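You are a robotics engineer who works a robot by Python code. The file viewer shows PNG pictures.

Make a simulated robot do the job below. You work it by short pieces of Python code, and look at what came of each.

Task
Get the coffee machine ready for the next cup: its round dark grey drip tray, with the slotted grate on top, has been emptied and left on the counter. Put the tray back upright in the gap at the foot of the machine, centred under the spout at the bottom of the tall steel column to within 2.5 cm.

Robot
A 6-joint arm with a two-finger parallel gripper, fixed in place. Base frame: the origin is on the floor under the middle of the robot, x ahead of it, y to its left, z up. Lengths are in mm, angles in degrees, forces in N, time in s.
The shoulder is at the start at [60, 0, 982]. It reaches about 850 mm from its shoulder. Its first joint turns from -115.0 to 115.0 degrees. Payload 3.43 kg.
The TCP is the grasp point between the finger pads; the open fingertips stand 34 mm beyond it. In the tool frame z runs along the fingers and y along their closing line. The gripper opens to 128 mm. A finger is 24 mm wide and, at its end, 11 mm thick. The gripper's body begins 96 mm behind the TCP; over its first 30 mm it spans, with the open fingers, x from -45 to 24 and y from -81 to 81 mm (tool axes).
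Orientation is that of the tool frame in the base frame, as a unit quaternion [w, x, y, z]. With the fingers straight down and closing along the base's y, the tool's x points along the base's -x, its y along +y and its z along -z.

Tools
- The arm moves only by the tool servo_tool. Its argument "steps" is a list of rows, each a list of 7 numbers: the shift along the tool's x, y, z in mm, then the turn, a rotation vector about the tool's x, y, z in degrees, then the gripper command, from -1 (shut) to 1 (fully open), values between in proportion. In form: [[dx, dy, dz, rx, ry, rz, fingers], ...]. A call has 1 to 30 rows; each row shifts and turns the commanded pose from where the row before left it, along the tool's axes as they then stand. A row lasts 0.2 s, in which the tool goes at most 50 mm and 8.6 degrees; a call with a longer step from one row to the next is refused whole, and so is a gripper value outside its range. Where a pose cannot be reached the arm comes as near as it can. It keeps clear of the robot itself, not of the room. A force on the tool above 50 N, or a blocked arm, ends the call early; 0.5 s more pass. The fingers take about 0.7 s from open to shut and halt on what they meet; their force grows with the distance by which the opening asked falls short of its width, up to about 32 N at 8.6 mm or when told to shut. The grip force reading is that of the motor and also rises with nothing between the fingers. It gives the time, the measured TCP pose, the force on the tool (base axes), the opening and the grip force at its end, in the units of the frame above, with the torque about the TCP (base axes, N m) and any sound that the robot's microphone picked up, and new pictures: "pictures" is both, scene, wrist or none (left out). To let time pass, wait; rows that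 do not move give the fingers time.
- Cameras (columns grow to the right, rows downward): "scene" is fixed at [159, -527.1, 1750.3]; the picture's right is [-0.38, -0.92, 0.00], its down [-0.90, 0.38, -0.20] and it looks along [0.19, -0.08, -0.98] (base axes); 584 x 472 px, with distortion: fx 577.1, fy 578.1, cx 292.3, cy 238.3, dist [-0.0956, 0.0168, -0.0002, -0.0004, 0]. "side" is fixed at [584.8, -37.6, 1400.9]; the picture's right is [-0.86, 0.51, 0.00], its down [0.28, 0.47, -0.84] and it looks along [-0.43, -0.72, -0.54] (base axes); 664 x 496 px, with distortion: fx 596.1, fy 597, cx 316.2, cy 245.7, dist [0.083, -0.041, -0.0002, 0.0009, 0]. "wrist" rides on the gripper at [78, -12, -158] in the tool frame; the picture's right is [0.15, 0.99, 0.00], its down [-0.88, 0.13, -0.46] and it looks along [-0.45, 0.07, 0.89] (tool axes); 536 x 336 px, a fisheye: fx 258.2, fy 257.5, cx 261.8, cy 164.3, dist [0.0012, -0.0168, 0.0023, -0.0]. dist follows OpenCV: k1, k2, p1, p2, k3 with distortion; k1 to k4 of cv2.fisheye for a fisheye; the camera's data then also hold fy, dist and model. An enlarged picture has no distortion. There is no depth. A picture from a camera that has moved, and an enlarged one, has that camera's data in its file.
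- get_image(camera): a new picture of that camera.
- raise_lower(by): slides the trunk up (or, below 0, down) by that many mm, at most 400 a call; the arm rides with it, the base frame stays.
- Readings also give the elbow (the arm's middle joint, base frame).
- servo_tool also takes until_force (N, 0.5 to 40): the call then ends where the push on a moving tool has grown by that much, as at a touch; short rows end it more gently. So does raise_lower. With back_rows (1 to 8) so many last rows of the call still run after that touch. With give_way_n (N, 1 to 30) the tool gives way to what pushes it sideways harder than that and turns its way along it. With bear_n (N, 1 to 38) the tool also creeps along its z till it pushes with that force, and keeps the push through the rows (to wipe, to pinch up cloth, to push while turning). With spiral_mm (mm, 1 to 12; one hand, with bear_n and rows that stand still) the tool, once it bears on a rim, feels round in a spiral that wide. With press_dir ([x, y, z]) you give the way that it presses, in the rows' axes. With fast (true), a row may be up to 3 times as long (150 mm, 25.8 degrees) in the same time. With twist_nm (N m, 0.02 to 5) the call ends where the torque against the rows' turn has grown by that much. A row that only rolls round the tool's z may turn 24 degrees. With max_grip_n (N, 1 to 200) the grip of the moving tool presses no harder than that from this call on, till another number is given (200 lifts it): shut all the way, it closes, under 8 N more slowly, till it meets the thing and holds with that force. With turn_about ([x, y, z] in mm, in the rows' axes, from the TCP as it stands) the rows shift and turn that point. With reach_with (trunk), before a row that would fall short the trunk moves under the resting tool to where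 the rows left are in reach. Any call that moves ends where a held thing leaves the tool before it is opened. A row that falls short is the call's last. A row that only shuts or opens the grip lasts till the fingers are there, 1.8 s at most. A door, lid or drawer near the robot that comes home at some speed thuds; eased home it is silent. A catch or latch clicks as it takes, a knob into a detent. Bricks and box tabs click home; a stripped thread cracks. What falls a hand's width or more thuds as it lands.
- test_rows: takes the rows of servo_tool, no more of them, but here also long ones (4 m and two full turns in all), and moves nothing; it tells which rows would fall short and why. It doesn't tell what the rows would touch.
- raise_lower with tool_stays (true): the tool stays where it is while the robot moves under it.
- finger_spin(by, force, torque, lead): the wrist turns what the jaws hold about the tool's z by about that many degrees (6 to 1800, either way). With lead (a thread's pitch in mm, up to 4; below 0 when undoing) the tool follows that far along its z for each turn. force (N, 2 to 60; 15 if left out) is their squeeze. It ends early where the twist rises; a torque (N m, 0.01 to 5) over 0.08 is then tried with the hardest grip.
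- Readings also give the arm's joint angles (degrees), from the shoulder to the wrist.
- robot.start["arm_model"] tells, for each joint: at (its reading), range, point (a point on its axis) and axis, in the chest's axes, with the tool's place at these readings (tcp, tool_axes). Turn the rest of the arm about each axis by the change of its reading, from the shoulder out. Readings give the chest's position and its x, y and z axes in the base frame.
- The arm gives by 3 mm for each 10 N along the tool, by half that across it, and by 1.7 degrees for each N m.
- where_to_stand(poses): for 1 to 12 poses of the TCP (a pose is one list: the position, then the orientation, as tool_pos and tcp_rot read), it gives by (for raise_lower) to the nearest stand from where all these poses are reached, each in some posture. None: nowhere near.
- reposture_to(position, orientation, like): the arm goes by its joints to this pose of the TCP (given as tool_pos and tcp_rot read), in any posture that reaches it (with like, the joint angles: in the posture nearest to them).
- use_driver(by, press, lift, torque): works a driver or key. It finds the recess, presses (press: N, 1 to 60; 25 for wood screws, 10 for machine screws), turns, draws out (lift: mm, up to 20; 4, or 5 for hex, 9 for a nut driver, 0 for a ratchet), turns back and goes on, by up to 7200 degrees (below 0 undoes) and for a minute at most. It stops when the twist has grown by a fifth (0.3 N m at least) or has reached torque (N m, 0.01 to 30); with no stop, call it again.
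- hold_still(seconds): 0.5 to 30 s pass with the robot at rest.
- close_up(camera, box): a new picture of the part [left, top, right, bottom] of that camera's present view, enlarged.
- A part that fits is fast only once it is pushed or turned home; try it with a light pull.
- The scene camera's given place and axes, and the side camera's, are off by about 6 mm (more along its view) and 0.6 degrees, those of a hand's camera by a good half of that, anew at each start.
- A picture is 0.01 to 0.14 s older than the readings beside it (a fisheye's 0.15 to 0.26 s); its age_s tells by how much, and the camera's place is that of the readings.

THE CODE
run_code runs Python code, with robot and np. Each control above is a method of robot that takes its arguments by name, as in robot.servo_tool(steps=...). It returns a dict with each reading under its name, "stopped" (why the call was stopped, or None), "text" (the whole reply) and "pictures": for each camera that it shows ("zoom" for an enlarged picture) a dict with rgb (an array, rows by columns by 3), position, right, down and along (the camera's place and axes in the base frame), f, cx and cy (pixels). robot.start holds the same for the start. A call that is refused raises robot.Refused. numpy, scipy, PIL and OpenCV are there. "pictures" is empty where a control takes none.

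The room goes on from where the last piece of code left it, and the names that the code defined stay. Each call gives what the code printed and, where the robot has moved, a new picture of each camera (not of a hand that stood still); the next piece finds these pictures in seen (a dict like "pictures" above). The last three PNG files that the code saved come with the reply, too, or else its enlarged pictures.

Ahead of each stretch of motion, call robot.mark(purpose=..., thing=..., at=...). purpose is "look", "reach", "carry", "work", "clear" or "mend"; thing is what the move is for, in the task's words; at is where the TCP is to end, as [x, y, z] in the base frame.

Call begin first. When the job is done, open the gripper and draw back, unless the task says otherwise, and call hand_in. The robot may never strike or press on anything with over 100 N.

Request:
begin()

```text
The code runs in /workdir/runs/start0.
time: 0.0
tool_pos: [114.0, -445.8, 1113.5]
tcp_rot: [0.0, -0.001, 1.0, -0.001]
force: [0.9, -0.5, 0.2]
torque: [0.0, 0.0, -0.02]
width: 128.0
grip_force: 0.0
joint angles: [83.3, 30.4, 0.0, 37.9, 0.0, 111.6, -83.3]
elbow: [80.8, -176.8, 1220.5]
trunk travel left (down, up): [-662.0, 328.0]
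chest position: [0.5, -0.1, 981.2]
chest axes: [[1.0, 0.0002, 0.0], [-0.0002, 1.0, 0.0], [0.0, 0.0, 1.0]]
at 0 s; pictures: scene, wrist, side
```

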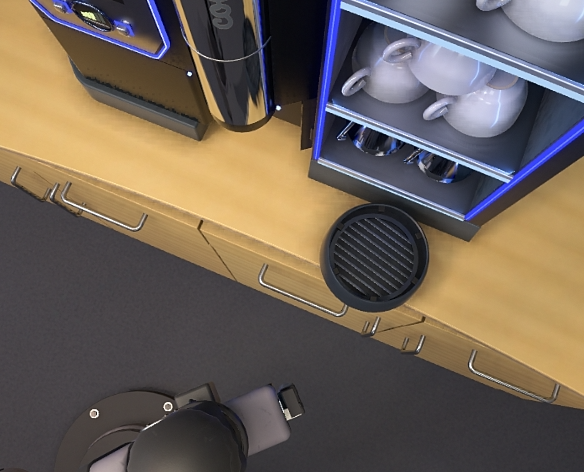

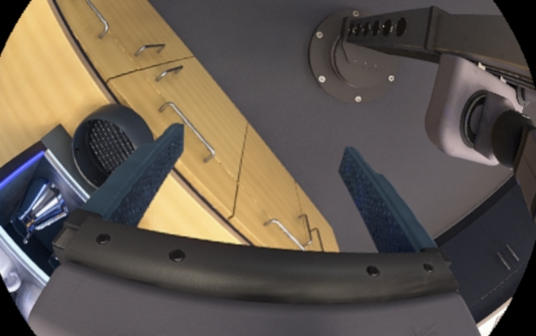

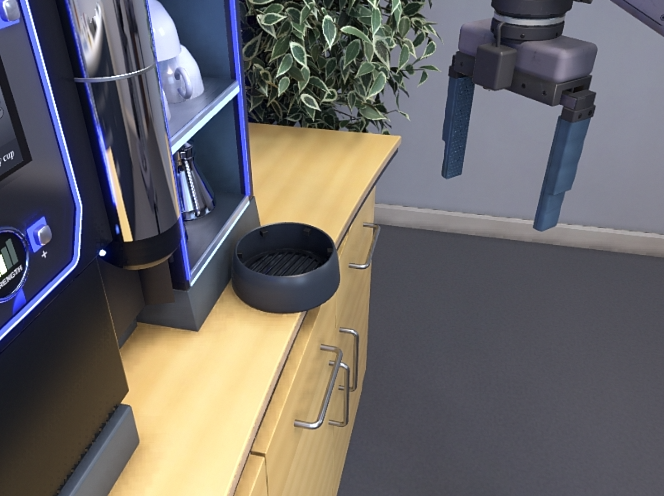

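```python
import cv2
from PIL import Image
print(robot.start.keys())
print(robot.start['arm_model'])
for k,v in robot.start['pictures'].items():
    print(k,{a:b for a,b in v.items() if a!='rgb'})
z1=robot.close_up(camera='scene',box=[300,185,450,325])
z2=robot.close_up(camera='side',box=[210,200,360,330])
z3=robot.close_up(camera='side',box=[60,200,260,420])
for z in (z1,z2,z3):
    print({a:(b if a!='rgb' else b.shape) for a,b in z['pictures']['zoom'].items()})
```

```text
dict_keys(['stopped', 'text', 'time', 'tool_pos', 'tcp_rot', 'force', 'torque', 'width', 'grip_force', 'joint angles', 'elbow', 'trunk travel left (down, up)', 'chest position', 'chest axes', 'pictures', 'arm_model'])
{'at': [83.27, 30.42, 0.0, 37.94, -0.01, 111.64, -83.27], 'range': [[-112.0, 112.0], [-18.0, 155.0], [0.0, 0.0], [2.0, 147.0], [-164.0, 164.0], [-115.0, 115.0], [-172.0, 172.0]], 'point': [[60.0, 0.0, -100.0], [60.0, 0.0, 0.0], [65.3, -44.8, 76.8], [81.2, -179.3, 238.4], [90.2, -256.0, 306.7], [112.7, -446.2, 382.7], [112.7, -446.2, 312.7]], 'axis': [[0.0, 0.0, -1.0], [0.9931, 0.1173, 0.0], [0.0, 0.0, 0.0], [0.9931, 0.1173, 0.0], [0.109, -0.9231, 0.3688], [0.9931, 0.1172, -0.0001], [-0.0001, -0.0001, -1.0]], 'slides': [False, False, False, False, False, False, False], 'tcp': [112.7, -446.2, 131.7], 'tool_axes': [[-1.0, -0.0001, 0.0001], [-0.0001, 1.0, -0.0001], [-0.0001, -0.0001, -1.0]]}
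scene {'position': array([ 159. , -527.1, 1750.3]), 'right': array([-0.3846, -0.9231,  0.    ]), 'down': array([-0.904 ,  0.3767, -0.2022]), 'along': array([ 0.1867, -0.0778, -0.9793]), 'f': 577.1, 'cx': 292.3, 'cy': 238.3, 'fy': 578.1, 'dist': array([-0.0956,  0.0168, -0.0002, -0.0004,  0.    ]), 'model': 'radial', 'age_s': 0.073}
wrist {'position': array([  35.2, -456.5, 1271. ]), 'right': array([-1.479e-01,  9.890e-01,  1.000e-04]), 'down': array([0.8798, 0.1315, 0.4566]), 'along': array([ 0.4516,  0.0677, -0.8897]), 'f': 258.2, 'cx': 261.8, 'cy': 164.3, 'fy': 257.5, 'dist': array([ 0.0012, -0.0168,  0.0023, -0.    ]), 'model': 'fisheye', 'age_s': 0.172}
side {'position': array([ 584.8,  -37.6, 1400.9]), 'right': array([-0.8585,  0.5129,  0.    ]), 'down': array([ 0.2793,  0.4676, -0.8386]), 'along': array([-0.4301, -0.72  , -0.5447]), 'f': 596.1, 'cx': 316.2, 'cy': 245.7, 'fy': 597.0, 'dist': array([ 0.083 , -0.041 , -0.0002,  0.0009,  0.    ]), 'model': 'radial', 'age_s': 0.106}
{'position': array([ 159. , -527.1, 1750.3]), 'right': array([-0.3846, -0.9231,  0.    ]), 'down': array([-0.904 ,  0.3767, -0.2022]), 'along': array([ 0.1867, -0.0778, -0.9793]), 'f': 1943.4, 'cx': 10.8, 'cy': 180.5, 'age_s': 0.073, 'rgb': (475, 584, 3)}
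{'position': array([ 584.8,  -37.6, 1400.9]), 'right': array([-0.8585,  0.5129,  0.    ]), 'down': array([ 0.2793,  0.4676, -0.8386]), 'along': array([-0.4301, -0.72  , -0.5447]), 'f': 2289.9, 'cx': 451.5, 'cy': 175.2, 'age_s': 0.106, 'rgb': (498, 664, 3)}
{'position': array([ 584.8,  -37.6, 1400.9]), 'right': array([-0.8585,  0.5129,  0.    ]), 'down': array([ 0.2793,  0.4676, -0.8386]), 'along': array([-0.4301, -0.72  , -0.5447]), 'f': 1359.1, 'cx': 683.9, 'cy': 103.7, 'age_s': 0.106, 'rgb': (498, 664, 3)}
at 0 s; pictures: 002_zoom.png, 003_zoom.png, 004_zoom.png
```

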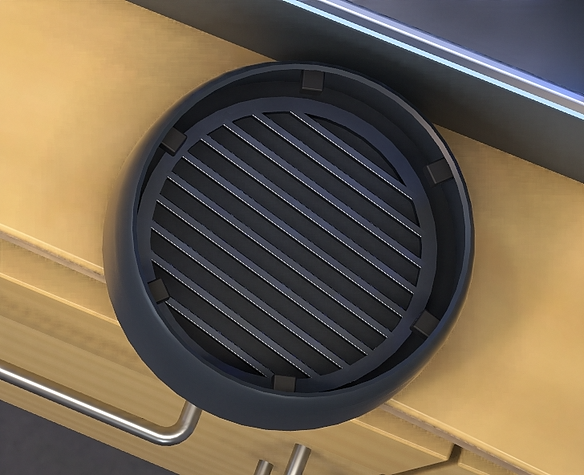

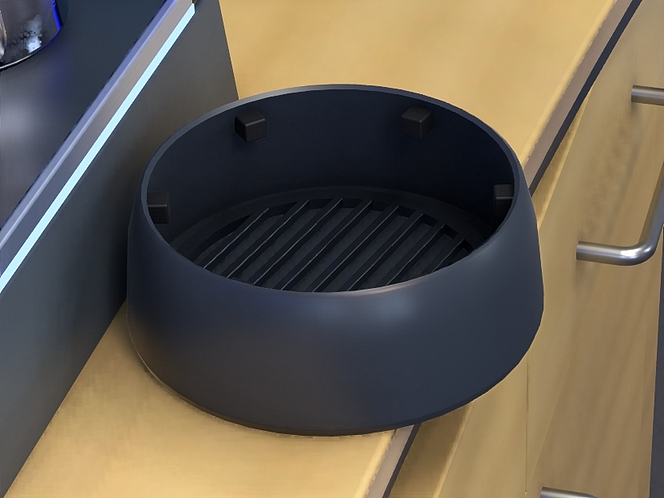

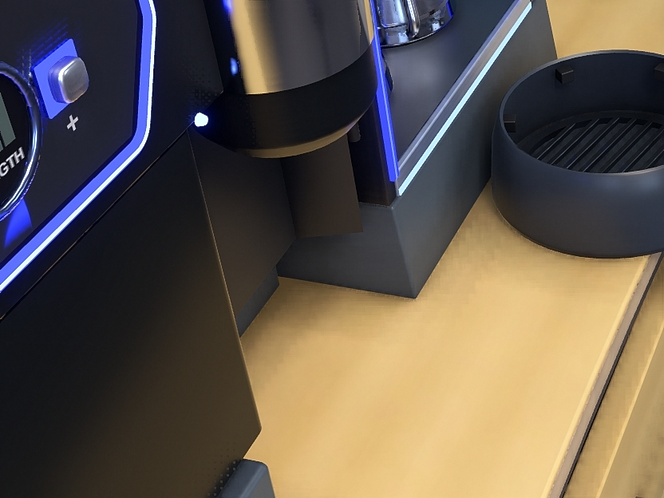

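```python
Z={}
Z['sc_tray']=z1['pictures']['zoom'];Z['sd_tray']=z2['pictures']['zoom'];Z['sd_gap']=z3['pictures']['zoom']
def save(p,name,g=1.0,s=1):
    im=(255*(p/255.0)**g).astype(np.uint8)
    if s!=1: im=cv2.resize(im,None,fx=s,fy=s,interpolation=cv2.INTER_CUBIC)
    Image.fromarray(im).save(name)
Z['sd_tray2']=robot.close_up(camera='side',box=[226,215,346,320])['pictures']['zoom']
Z['sc_tray2']=robot.close_up(camera='scene',box=[315,198,435,318])['pictures']['zoom']
Z['sc_gap']=robot.close_up(camera='scene',box=[160,40,360,200])['pictures']['zoom']
save(Z['sd_tray2']['rgb'],'a.png',0.55,2)
save(Z['sc_tray2']['rgb'],'b.png',0.55,2)
save(Z['sc_gap']['rgb'],'c.png',0.6,2)
```

```text
at 0 s; pictures: a.png, b.png, c.png
```

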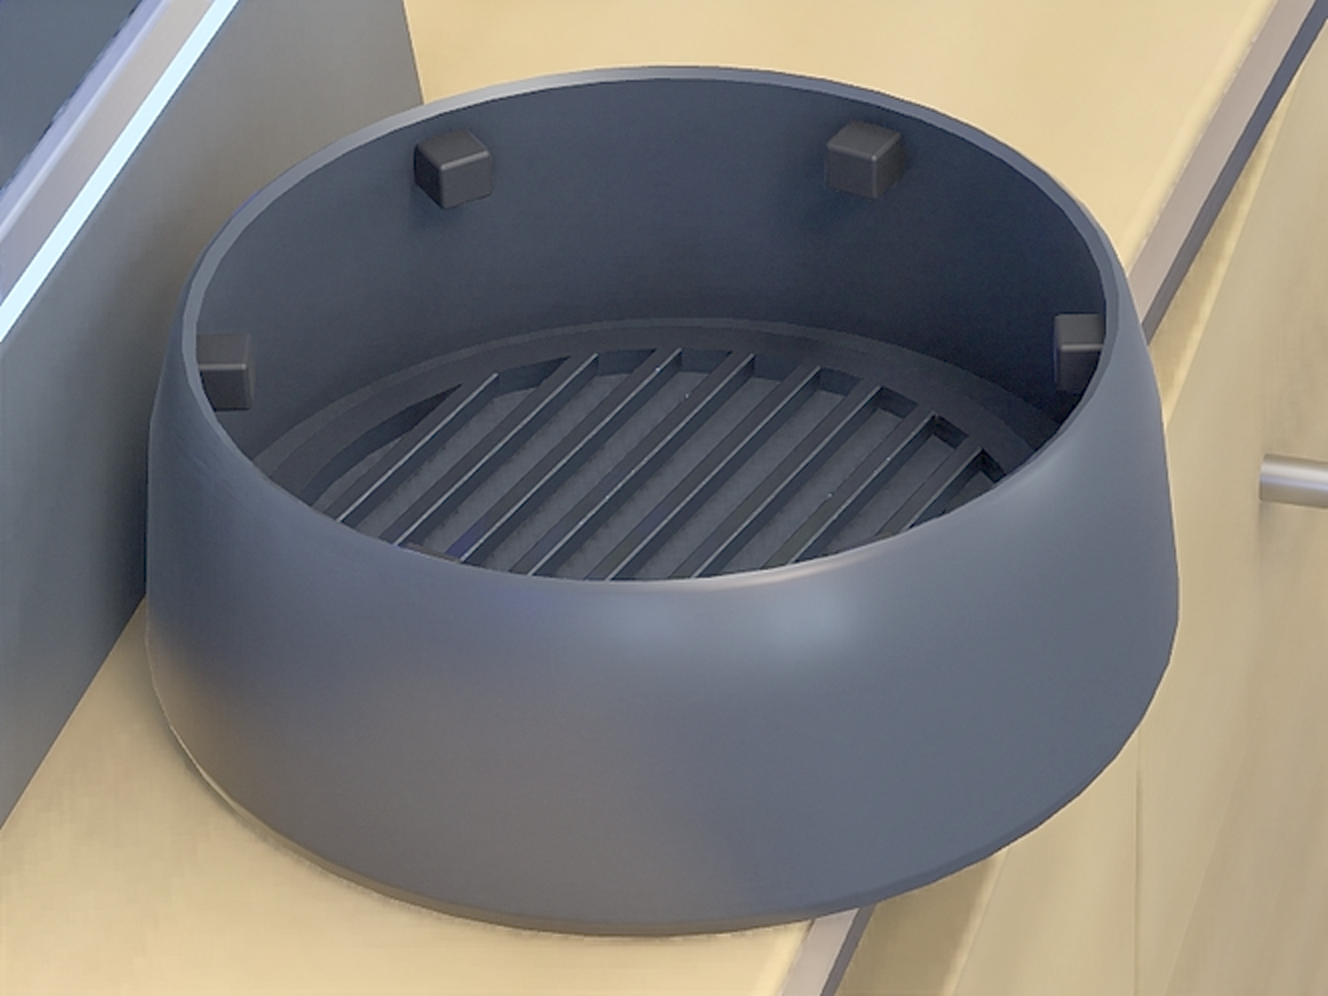

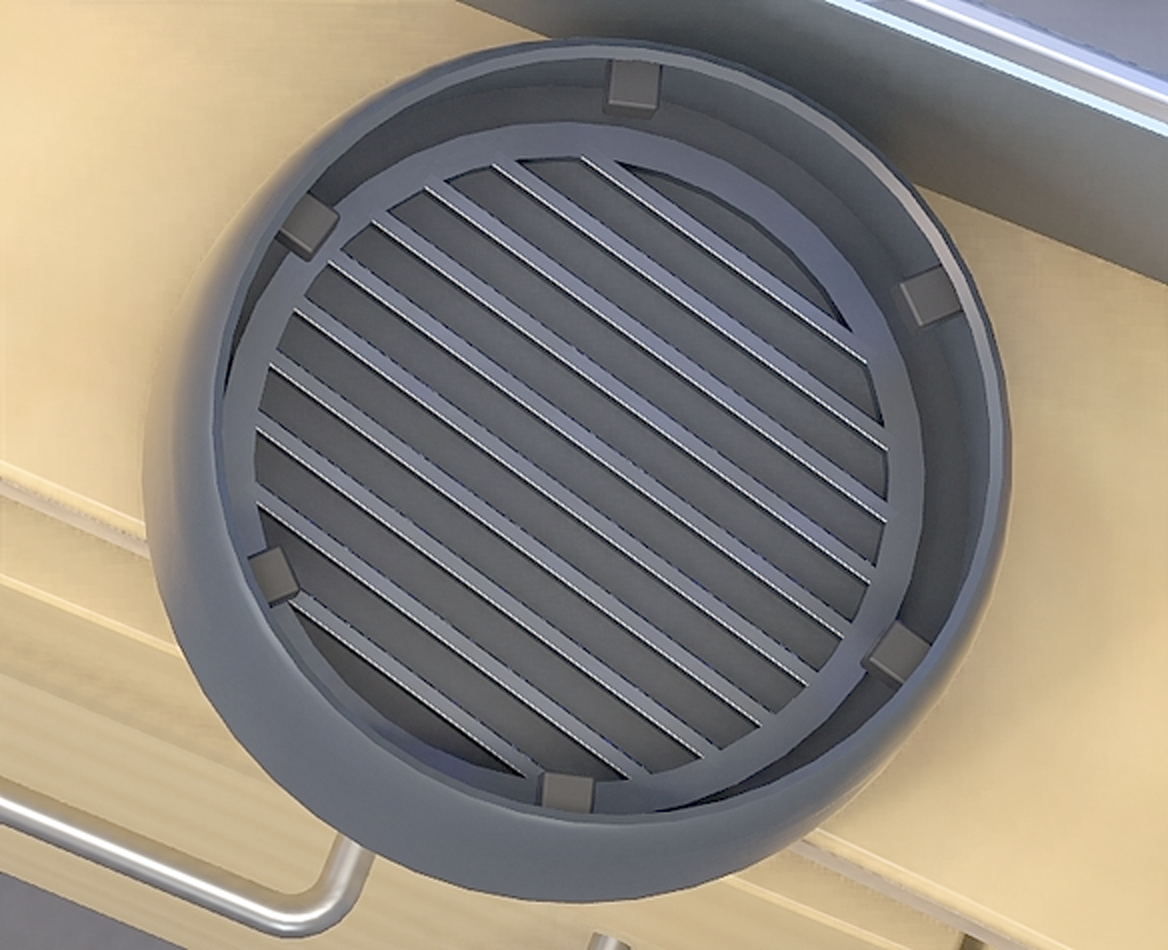

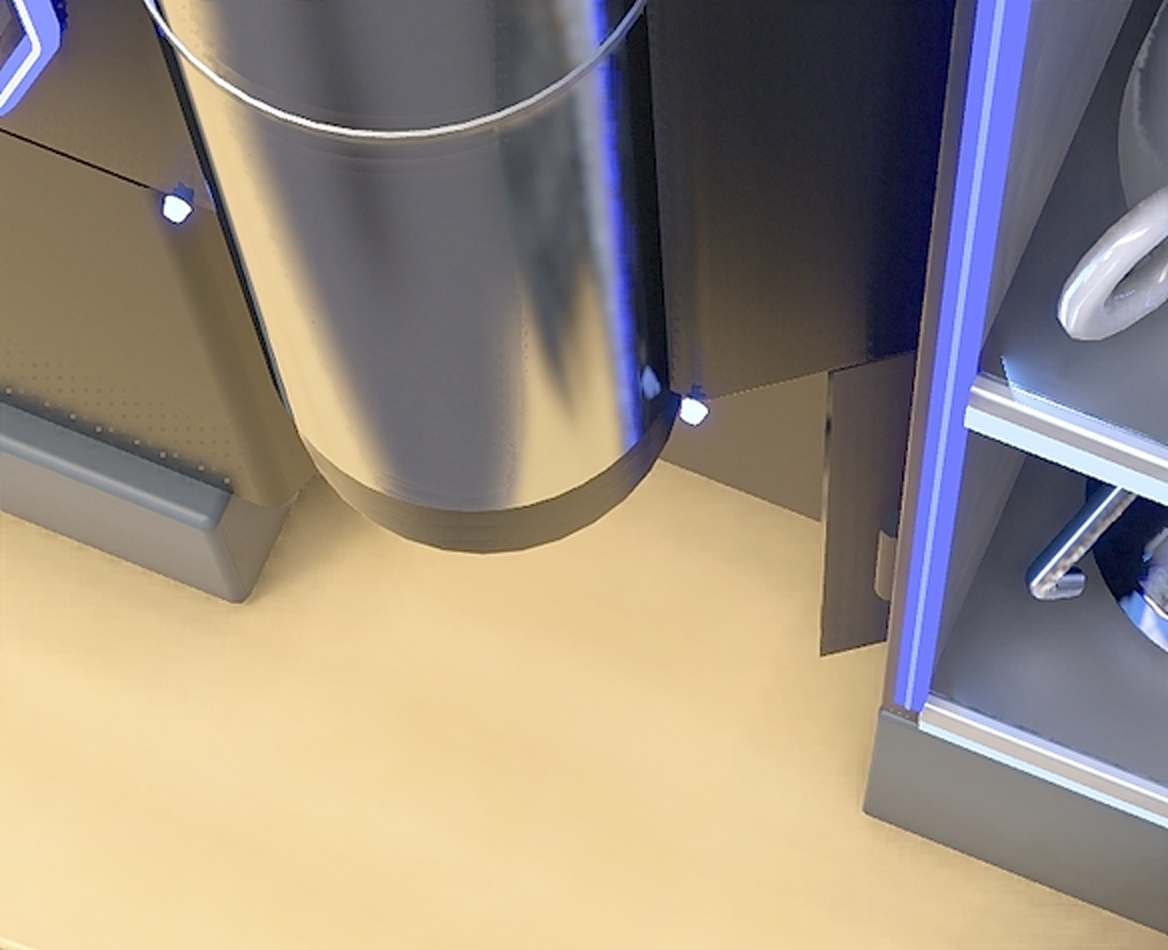

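```python
def ray(p,u,v):
    f=p['f'];fy=p.get('fy',f)
    if p.get('dist') is not None:
        K=np.array([[f,0,p['cx']],[0,fy,p['cy']],[0,0,1]])
        pt=np.array([[[u,v]]],float)
        if p['model']=='fisheye': x,y=cv2.fisheye.undistortPoints(pt,K,np.array(p['dist'],float))[0,0]
        else: x,y=cv2.undistortPoints(pt,K,np.array(p['dist'],float))[0,0]
    else: x,y=(u-p['cx'])/f,(v-p['cy'])/fy
    d=np.array(p['along'])+x*np.array(p['right'])+y*np.array(p['down'])
    return np.array(p['position'],float),d/np.linalg.norm(d)
def proj(p,P):
    P=np.atleast_2d(np.array(P,float))-p['position']
    C=np.stack([P@p['right'],P@p['down'],P@p['along']],1)
    f=p['f'];fy=p.get('fy',f);K=np.array([[f,0,p['cx']],[0,fy,p['cy']],[0,0,1]])
    if p.get('dist') is None: return C[:,:2]/C[:,2:]*[f,fy]+[p['cx'],p['cy']]
    if p['model']=='fisheye': return cv2.fisheye.projectPoints(C[None],np.zeros(3),np.zeros(3),K,np.array(p['dist'],float))[0][0]
    return cv2.projectPoints(C,np.zeros(3),np.zeros(3),K,np.array(p['dist'],float))[0][:,0]
def tri(*rs):
    A=np.zeros((3,3));b=np.zeros(3)
    for o,d in rs:
        M=np.eye(3)-np.outer(d,d);A+=M;b+=M@o
    P=np.linalg.solve(A,b)
    return P.round(1),[round(float(np.linalg.norm(np.cross(P-o,d))),1) for o,d in rs]
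def onz(r,z): o,d=r; return (o+d*(z-o[2])/d[2]).round(1)
def r2(k,u,v,s=2): return ray(Z[k],(u+.5)/s-.5,(v+.5)/s-.5)
# lugs
sc=[(634,82),(931,295),(897,650),(566,795),(272,574),(309,222)]
sd=[(452,143),(865,137),(1080,327),(222,350)]
for b in sd:
    print(b,sorted([(tri(r2('sc_tray2',*a),r2('sd_tray2',*b))[::-1],a) for a in sc],key=lambda x:x[0][0][0])[:2])
print('rack bottom corner',tri(r2('sc_gap',864,812),r2('sd_gap',416,298,1)))
print('rack plinth top corner',tri(r2('sc_gap',881,711),r2('sd_gap',391,207,1)))
print('flap corner',tri(r2('sc_gap',821,656),r2('sd_gap',298,237,1)))
print('led left',tri(r2('sc_gap',176,207),r2('sd_gap',201,120,1)))
```

```text
(452, 143) [(([0.9, 0.9], array([ 296.2, -655.7,  984.8])), (309, 222)), (([3.0, 3.0], array([ 247.9, -768.4,  911.4])), (931, 295))]
(865, 137) [(([2.8, 2.8], array([ 243.9, -626.5,  984.3])), (272, 574)), (([3.1, 3.1], array([ 189.2, -733.5,  912.3])), (897, 650))]
(1080, 327) [(([2.6, 2.6], array([ 188.7, -666.1,  912.5])), (566, 795)), (([14.8, 14.8], array([ 232.9, -618.9,  957.2])), (272, 574))]
(222, 350) [(([3.9, 3.9], array([ 306.6, -733.5,  910.4])), (634, 82)), (([12.0, 12.0], array([ 266.3, -792.2,  859.2])), (931, 295))]
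rack bottom corner (array([ 407.9, -657.4,  858.5]), [4.9, 4.9])
rack plinth top corner (array([ 412.9, -662.6,  925.6]), [4.3, 4.3])
flap corner (array([ 452.3, -664. ,  913.7]), [12.0, 12.0])
led left (array([ 521.3, -539.3, 1094.2]), [5.4, 5.4])
at 0 s; pictures: none, as the robot has not moved
```

```python
Z['sd_col']=robot.close_up(camera='side',box=[85,215,215,345])['pictures']['zoom']
Z['sd_low']=robot.close_up(camera='side',box=[40,300,290,496])['pictures']['zoom']
Z['sc_wide']=robot.close_up(camera='scene',box=[0,0,340,280])['pictures']['zoom']
save(Z['sd_col']['rgb'],'a.png',0.5,2)
save(Z['sd_low']['rgb'],'b.png',0.6,2)
save(Z['sc_wide']['rgb'],'c.png',0.6,2)
```

```text
at 0 s; pictures: a.png, b.png, c.png
```

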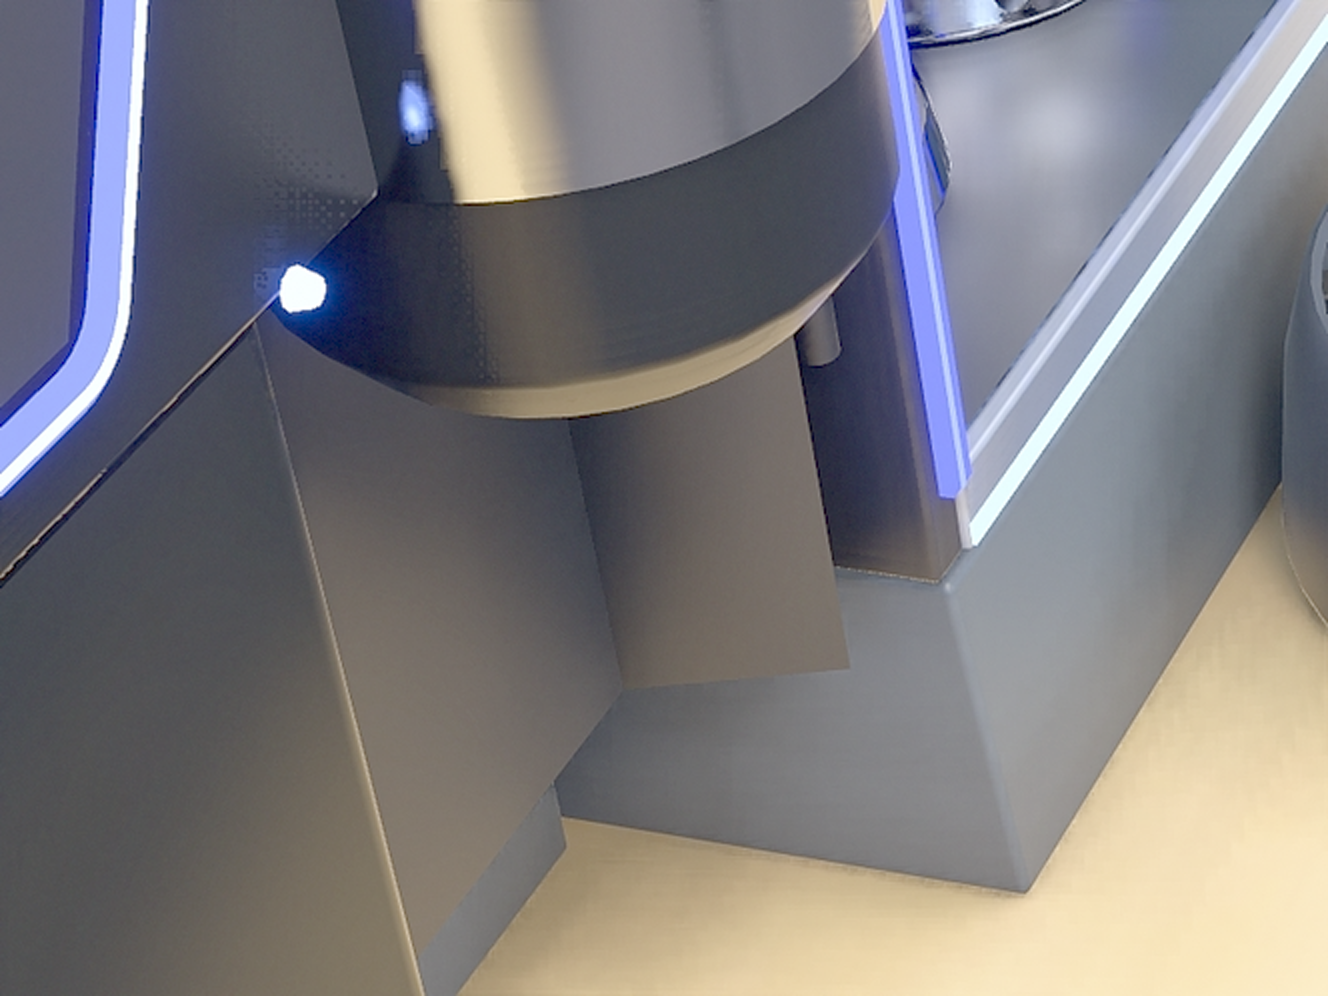

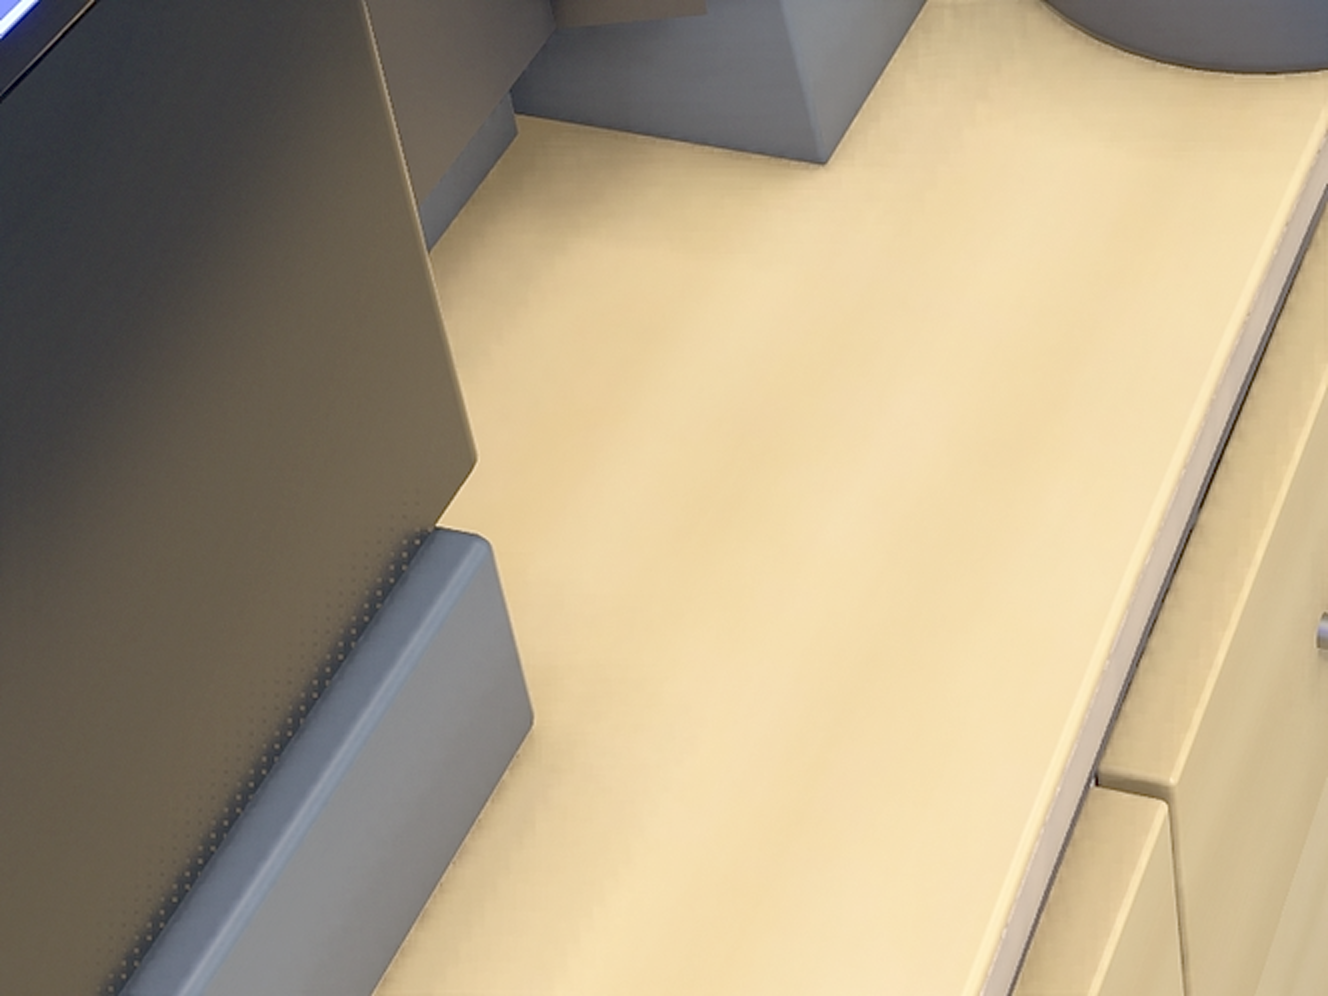

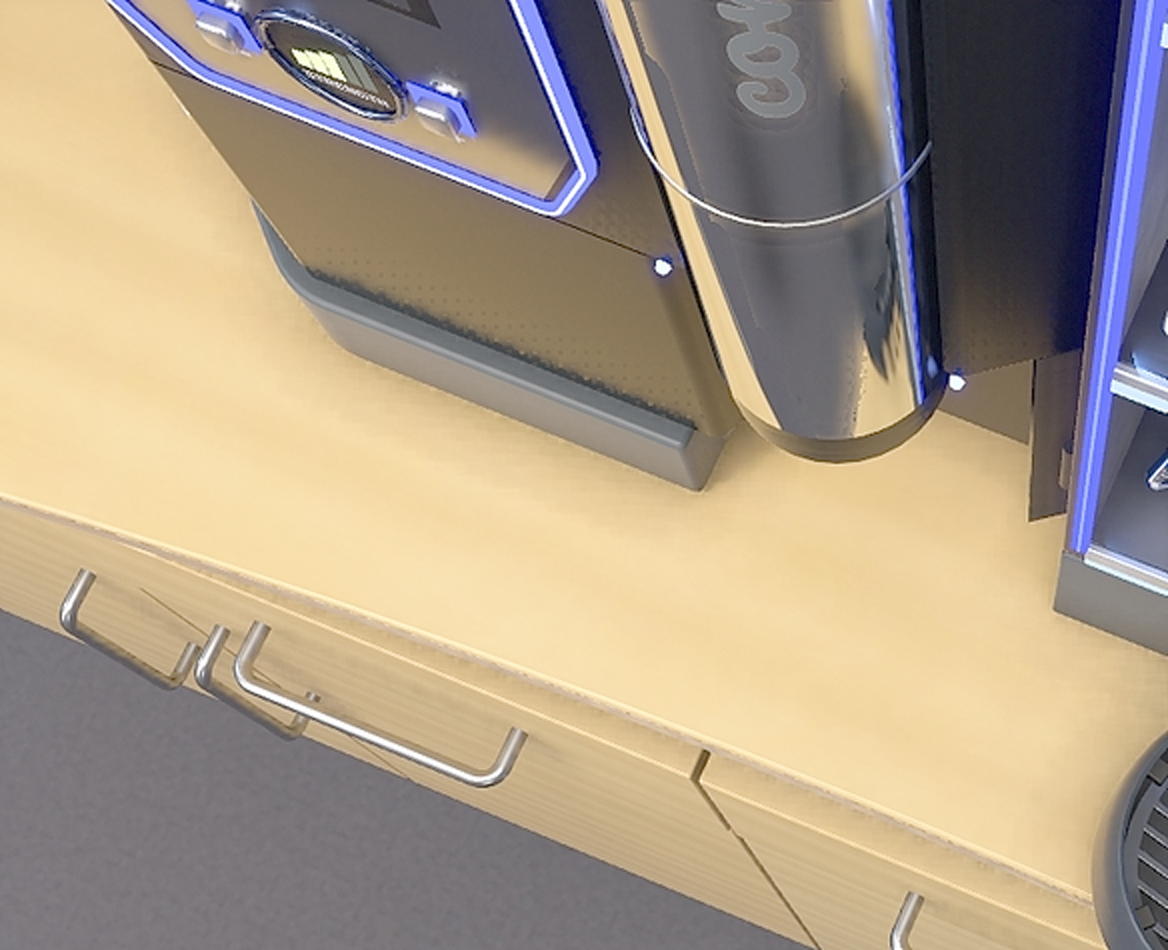

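```python
print('flap',tri(r2('sc_gap',821,656),r2('sd_col',849,667)))
print('plinth bot',tri(r2('sc_gap',243,603),r2('sd_low',534,722)))
print('plinth top',tri(r2('sc_gap',213,528),r2('sd_low',487,543)))
print('drawer',tri(r2('sc_wide',706,752),r2('sd_low',1098,780)))
print('drawer',tri(r2('sc_wide',696,780),r2('sd_low',1170,792)))
Z['sd_f']=robot.close_up(camera='side',box=[420,40,620,240])['pictures']['zoom']
Z['w0']=robot.close_up(camera='wrist',box=[20,60,230,240])['pictures']['zoom']
Z['sc_b']=robot.close_up(camera='scene',box=[40,340,320,472])['pictures']['zoom']
save(Z['sd_f']['rgb'],'a.png',0.7,2)
save(Z['w0']['rgb'],'b.png',0.6,2)
save(Z['sc_b']['rgb'],'c.png',0.6,2)
```

```text
flap (array([ 433.7, -654.4,  922. ]), [4.7, 4.7])
plinth bot (array([ 531. , -518.4,  859.5]), [6.2, 6.2])
plinth top (array([ 531.1, -519.2,  914.5]), [5.5, 5.5])
drawer (array([ 419.2, -471.5,  817.5]), [4.1, 4.1])
drawer (array([ 407. , -461.1,  817. ]), [4.9, 4.9])
at 0 s; pictures: a.png, b.png, c.png
```

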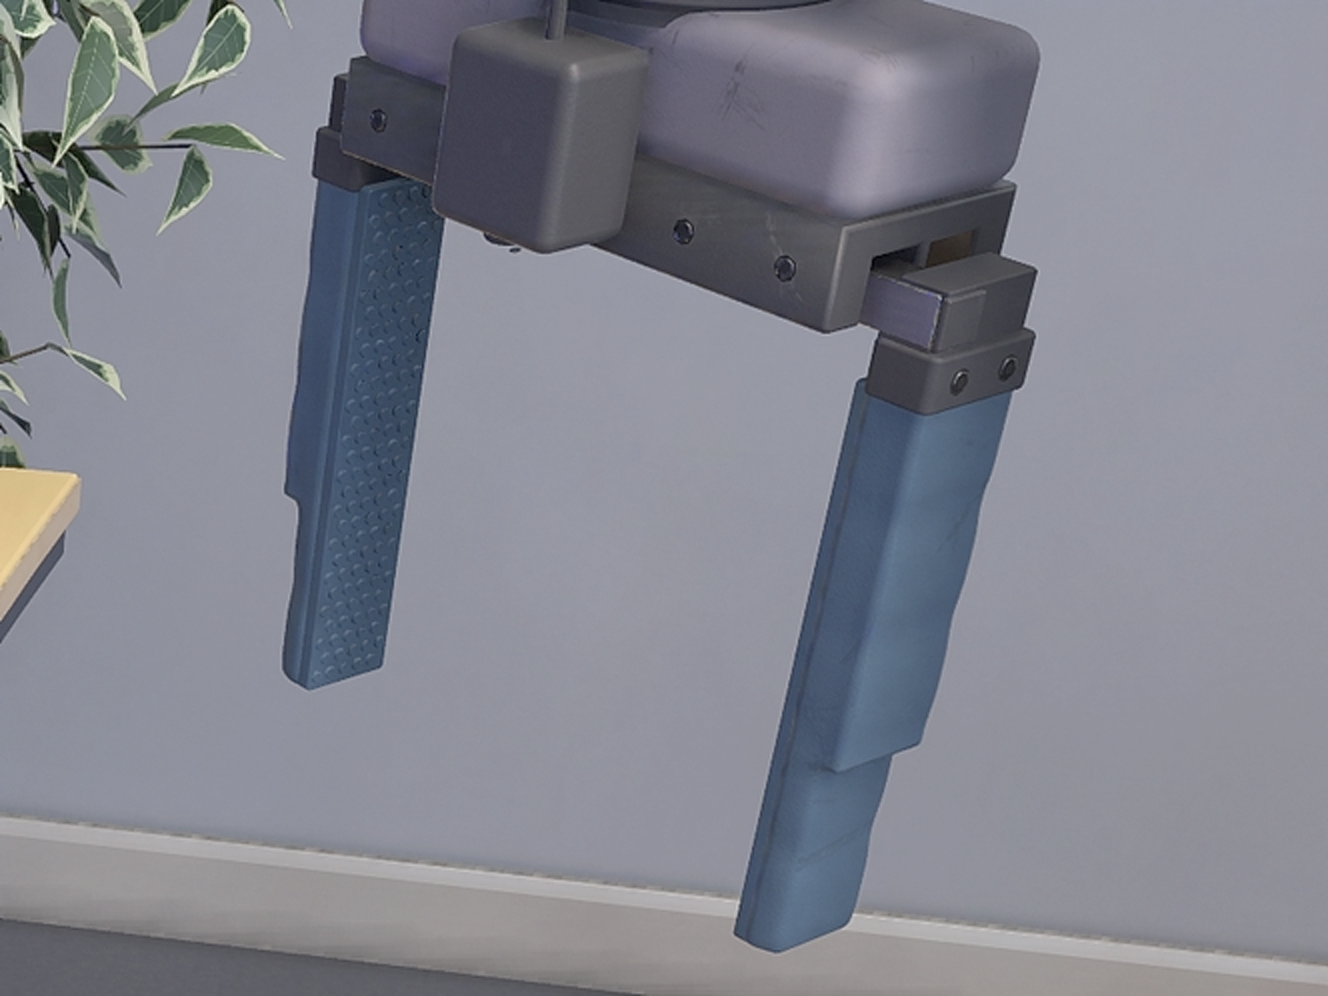

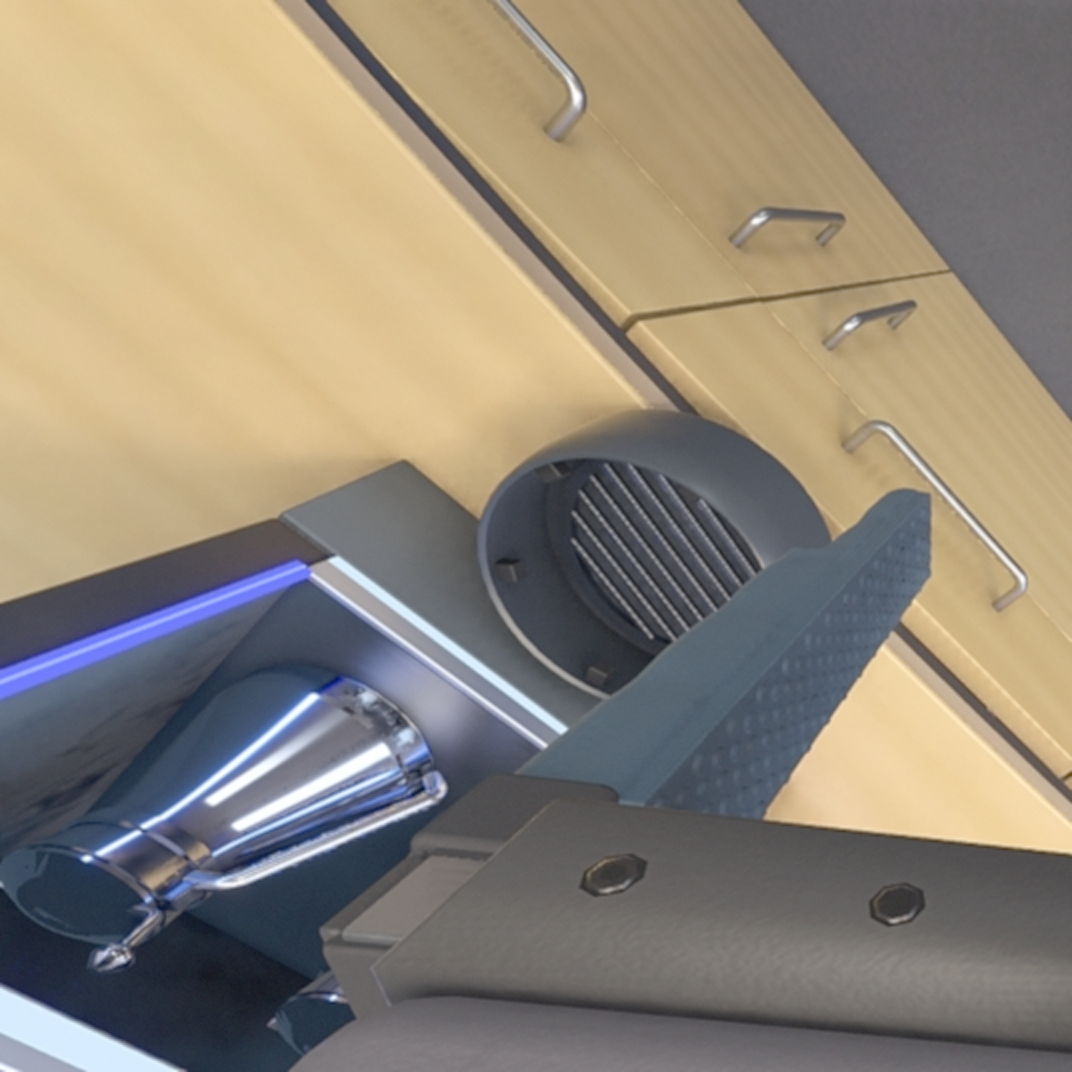

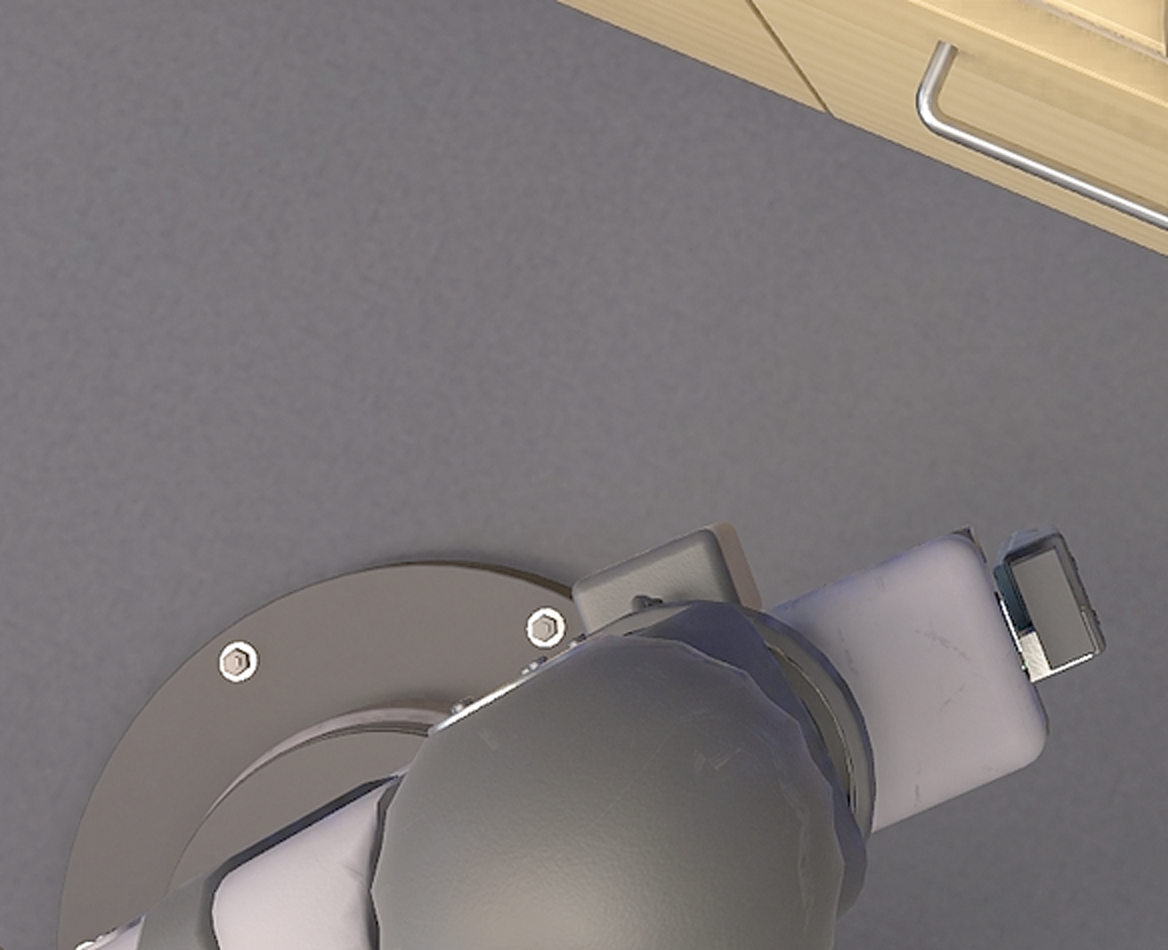

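```python
Z['sc_r']=robot.close_up(camera='scene',box=[320,170,560,400])['pictures']['zoom']
Z['w0b']=robot.close_up(camera='wrist',box=[290,0,420,120])['pictures']['zoom']
Z['sd_up']=robot.close_up(camera='side',box=[50,0,330,250])['pictures']['zoom']
save(Z['sc_r']['rgb'],'a.png',0.7,2)
save(Z['w0b']['rgb'],'b.png',0.6,2)
save(Z['sd_up']['rgb'],'c.png',0.6,2)
T=np.array(robot.start['tool_pos'])
for P in [T+[12,-64,-34],T+[-12,-64,-34],T+[12,64,-34],T+[12,75,-34],T+[-12,75,-34]]:
    print(P,(proj(Z['sd_f'],P)+.5)*2-.5,(proj(Z['w0'],P)+.5)*2-.5)
```

```text
[ 126.  -509.8 1079.5] [[294.57284888 688.985439  ]] [[925.97492144 562.18155698]]
[ 102.  -509.8 1079.5] [[371.13064198 665.89070176]] [[926.3503759  478.63037618]]
[ 126.  -381.8 1079.5] [[707.87205051 929.27638144]] [[1375.51346297  622.78895916]]
[ 126.  -370.8 1079.5] [[749.19532184 953.30161007]] [[1412.4718032   627.77173323]]
[ 102.  -370.8 1079.5] [[830.52182663 922.11256909]] [[1438.38352439  551.47599679]]
at 0 s; pictures: a.png, b.png, c.png
```

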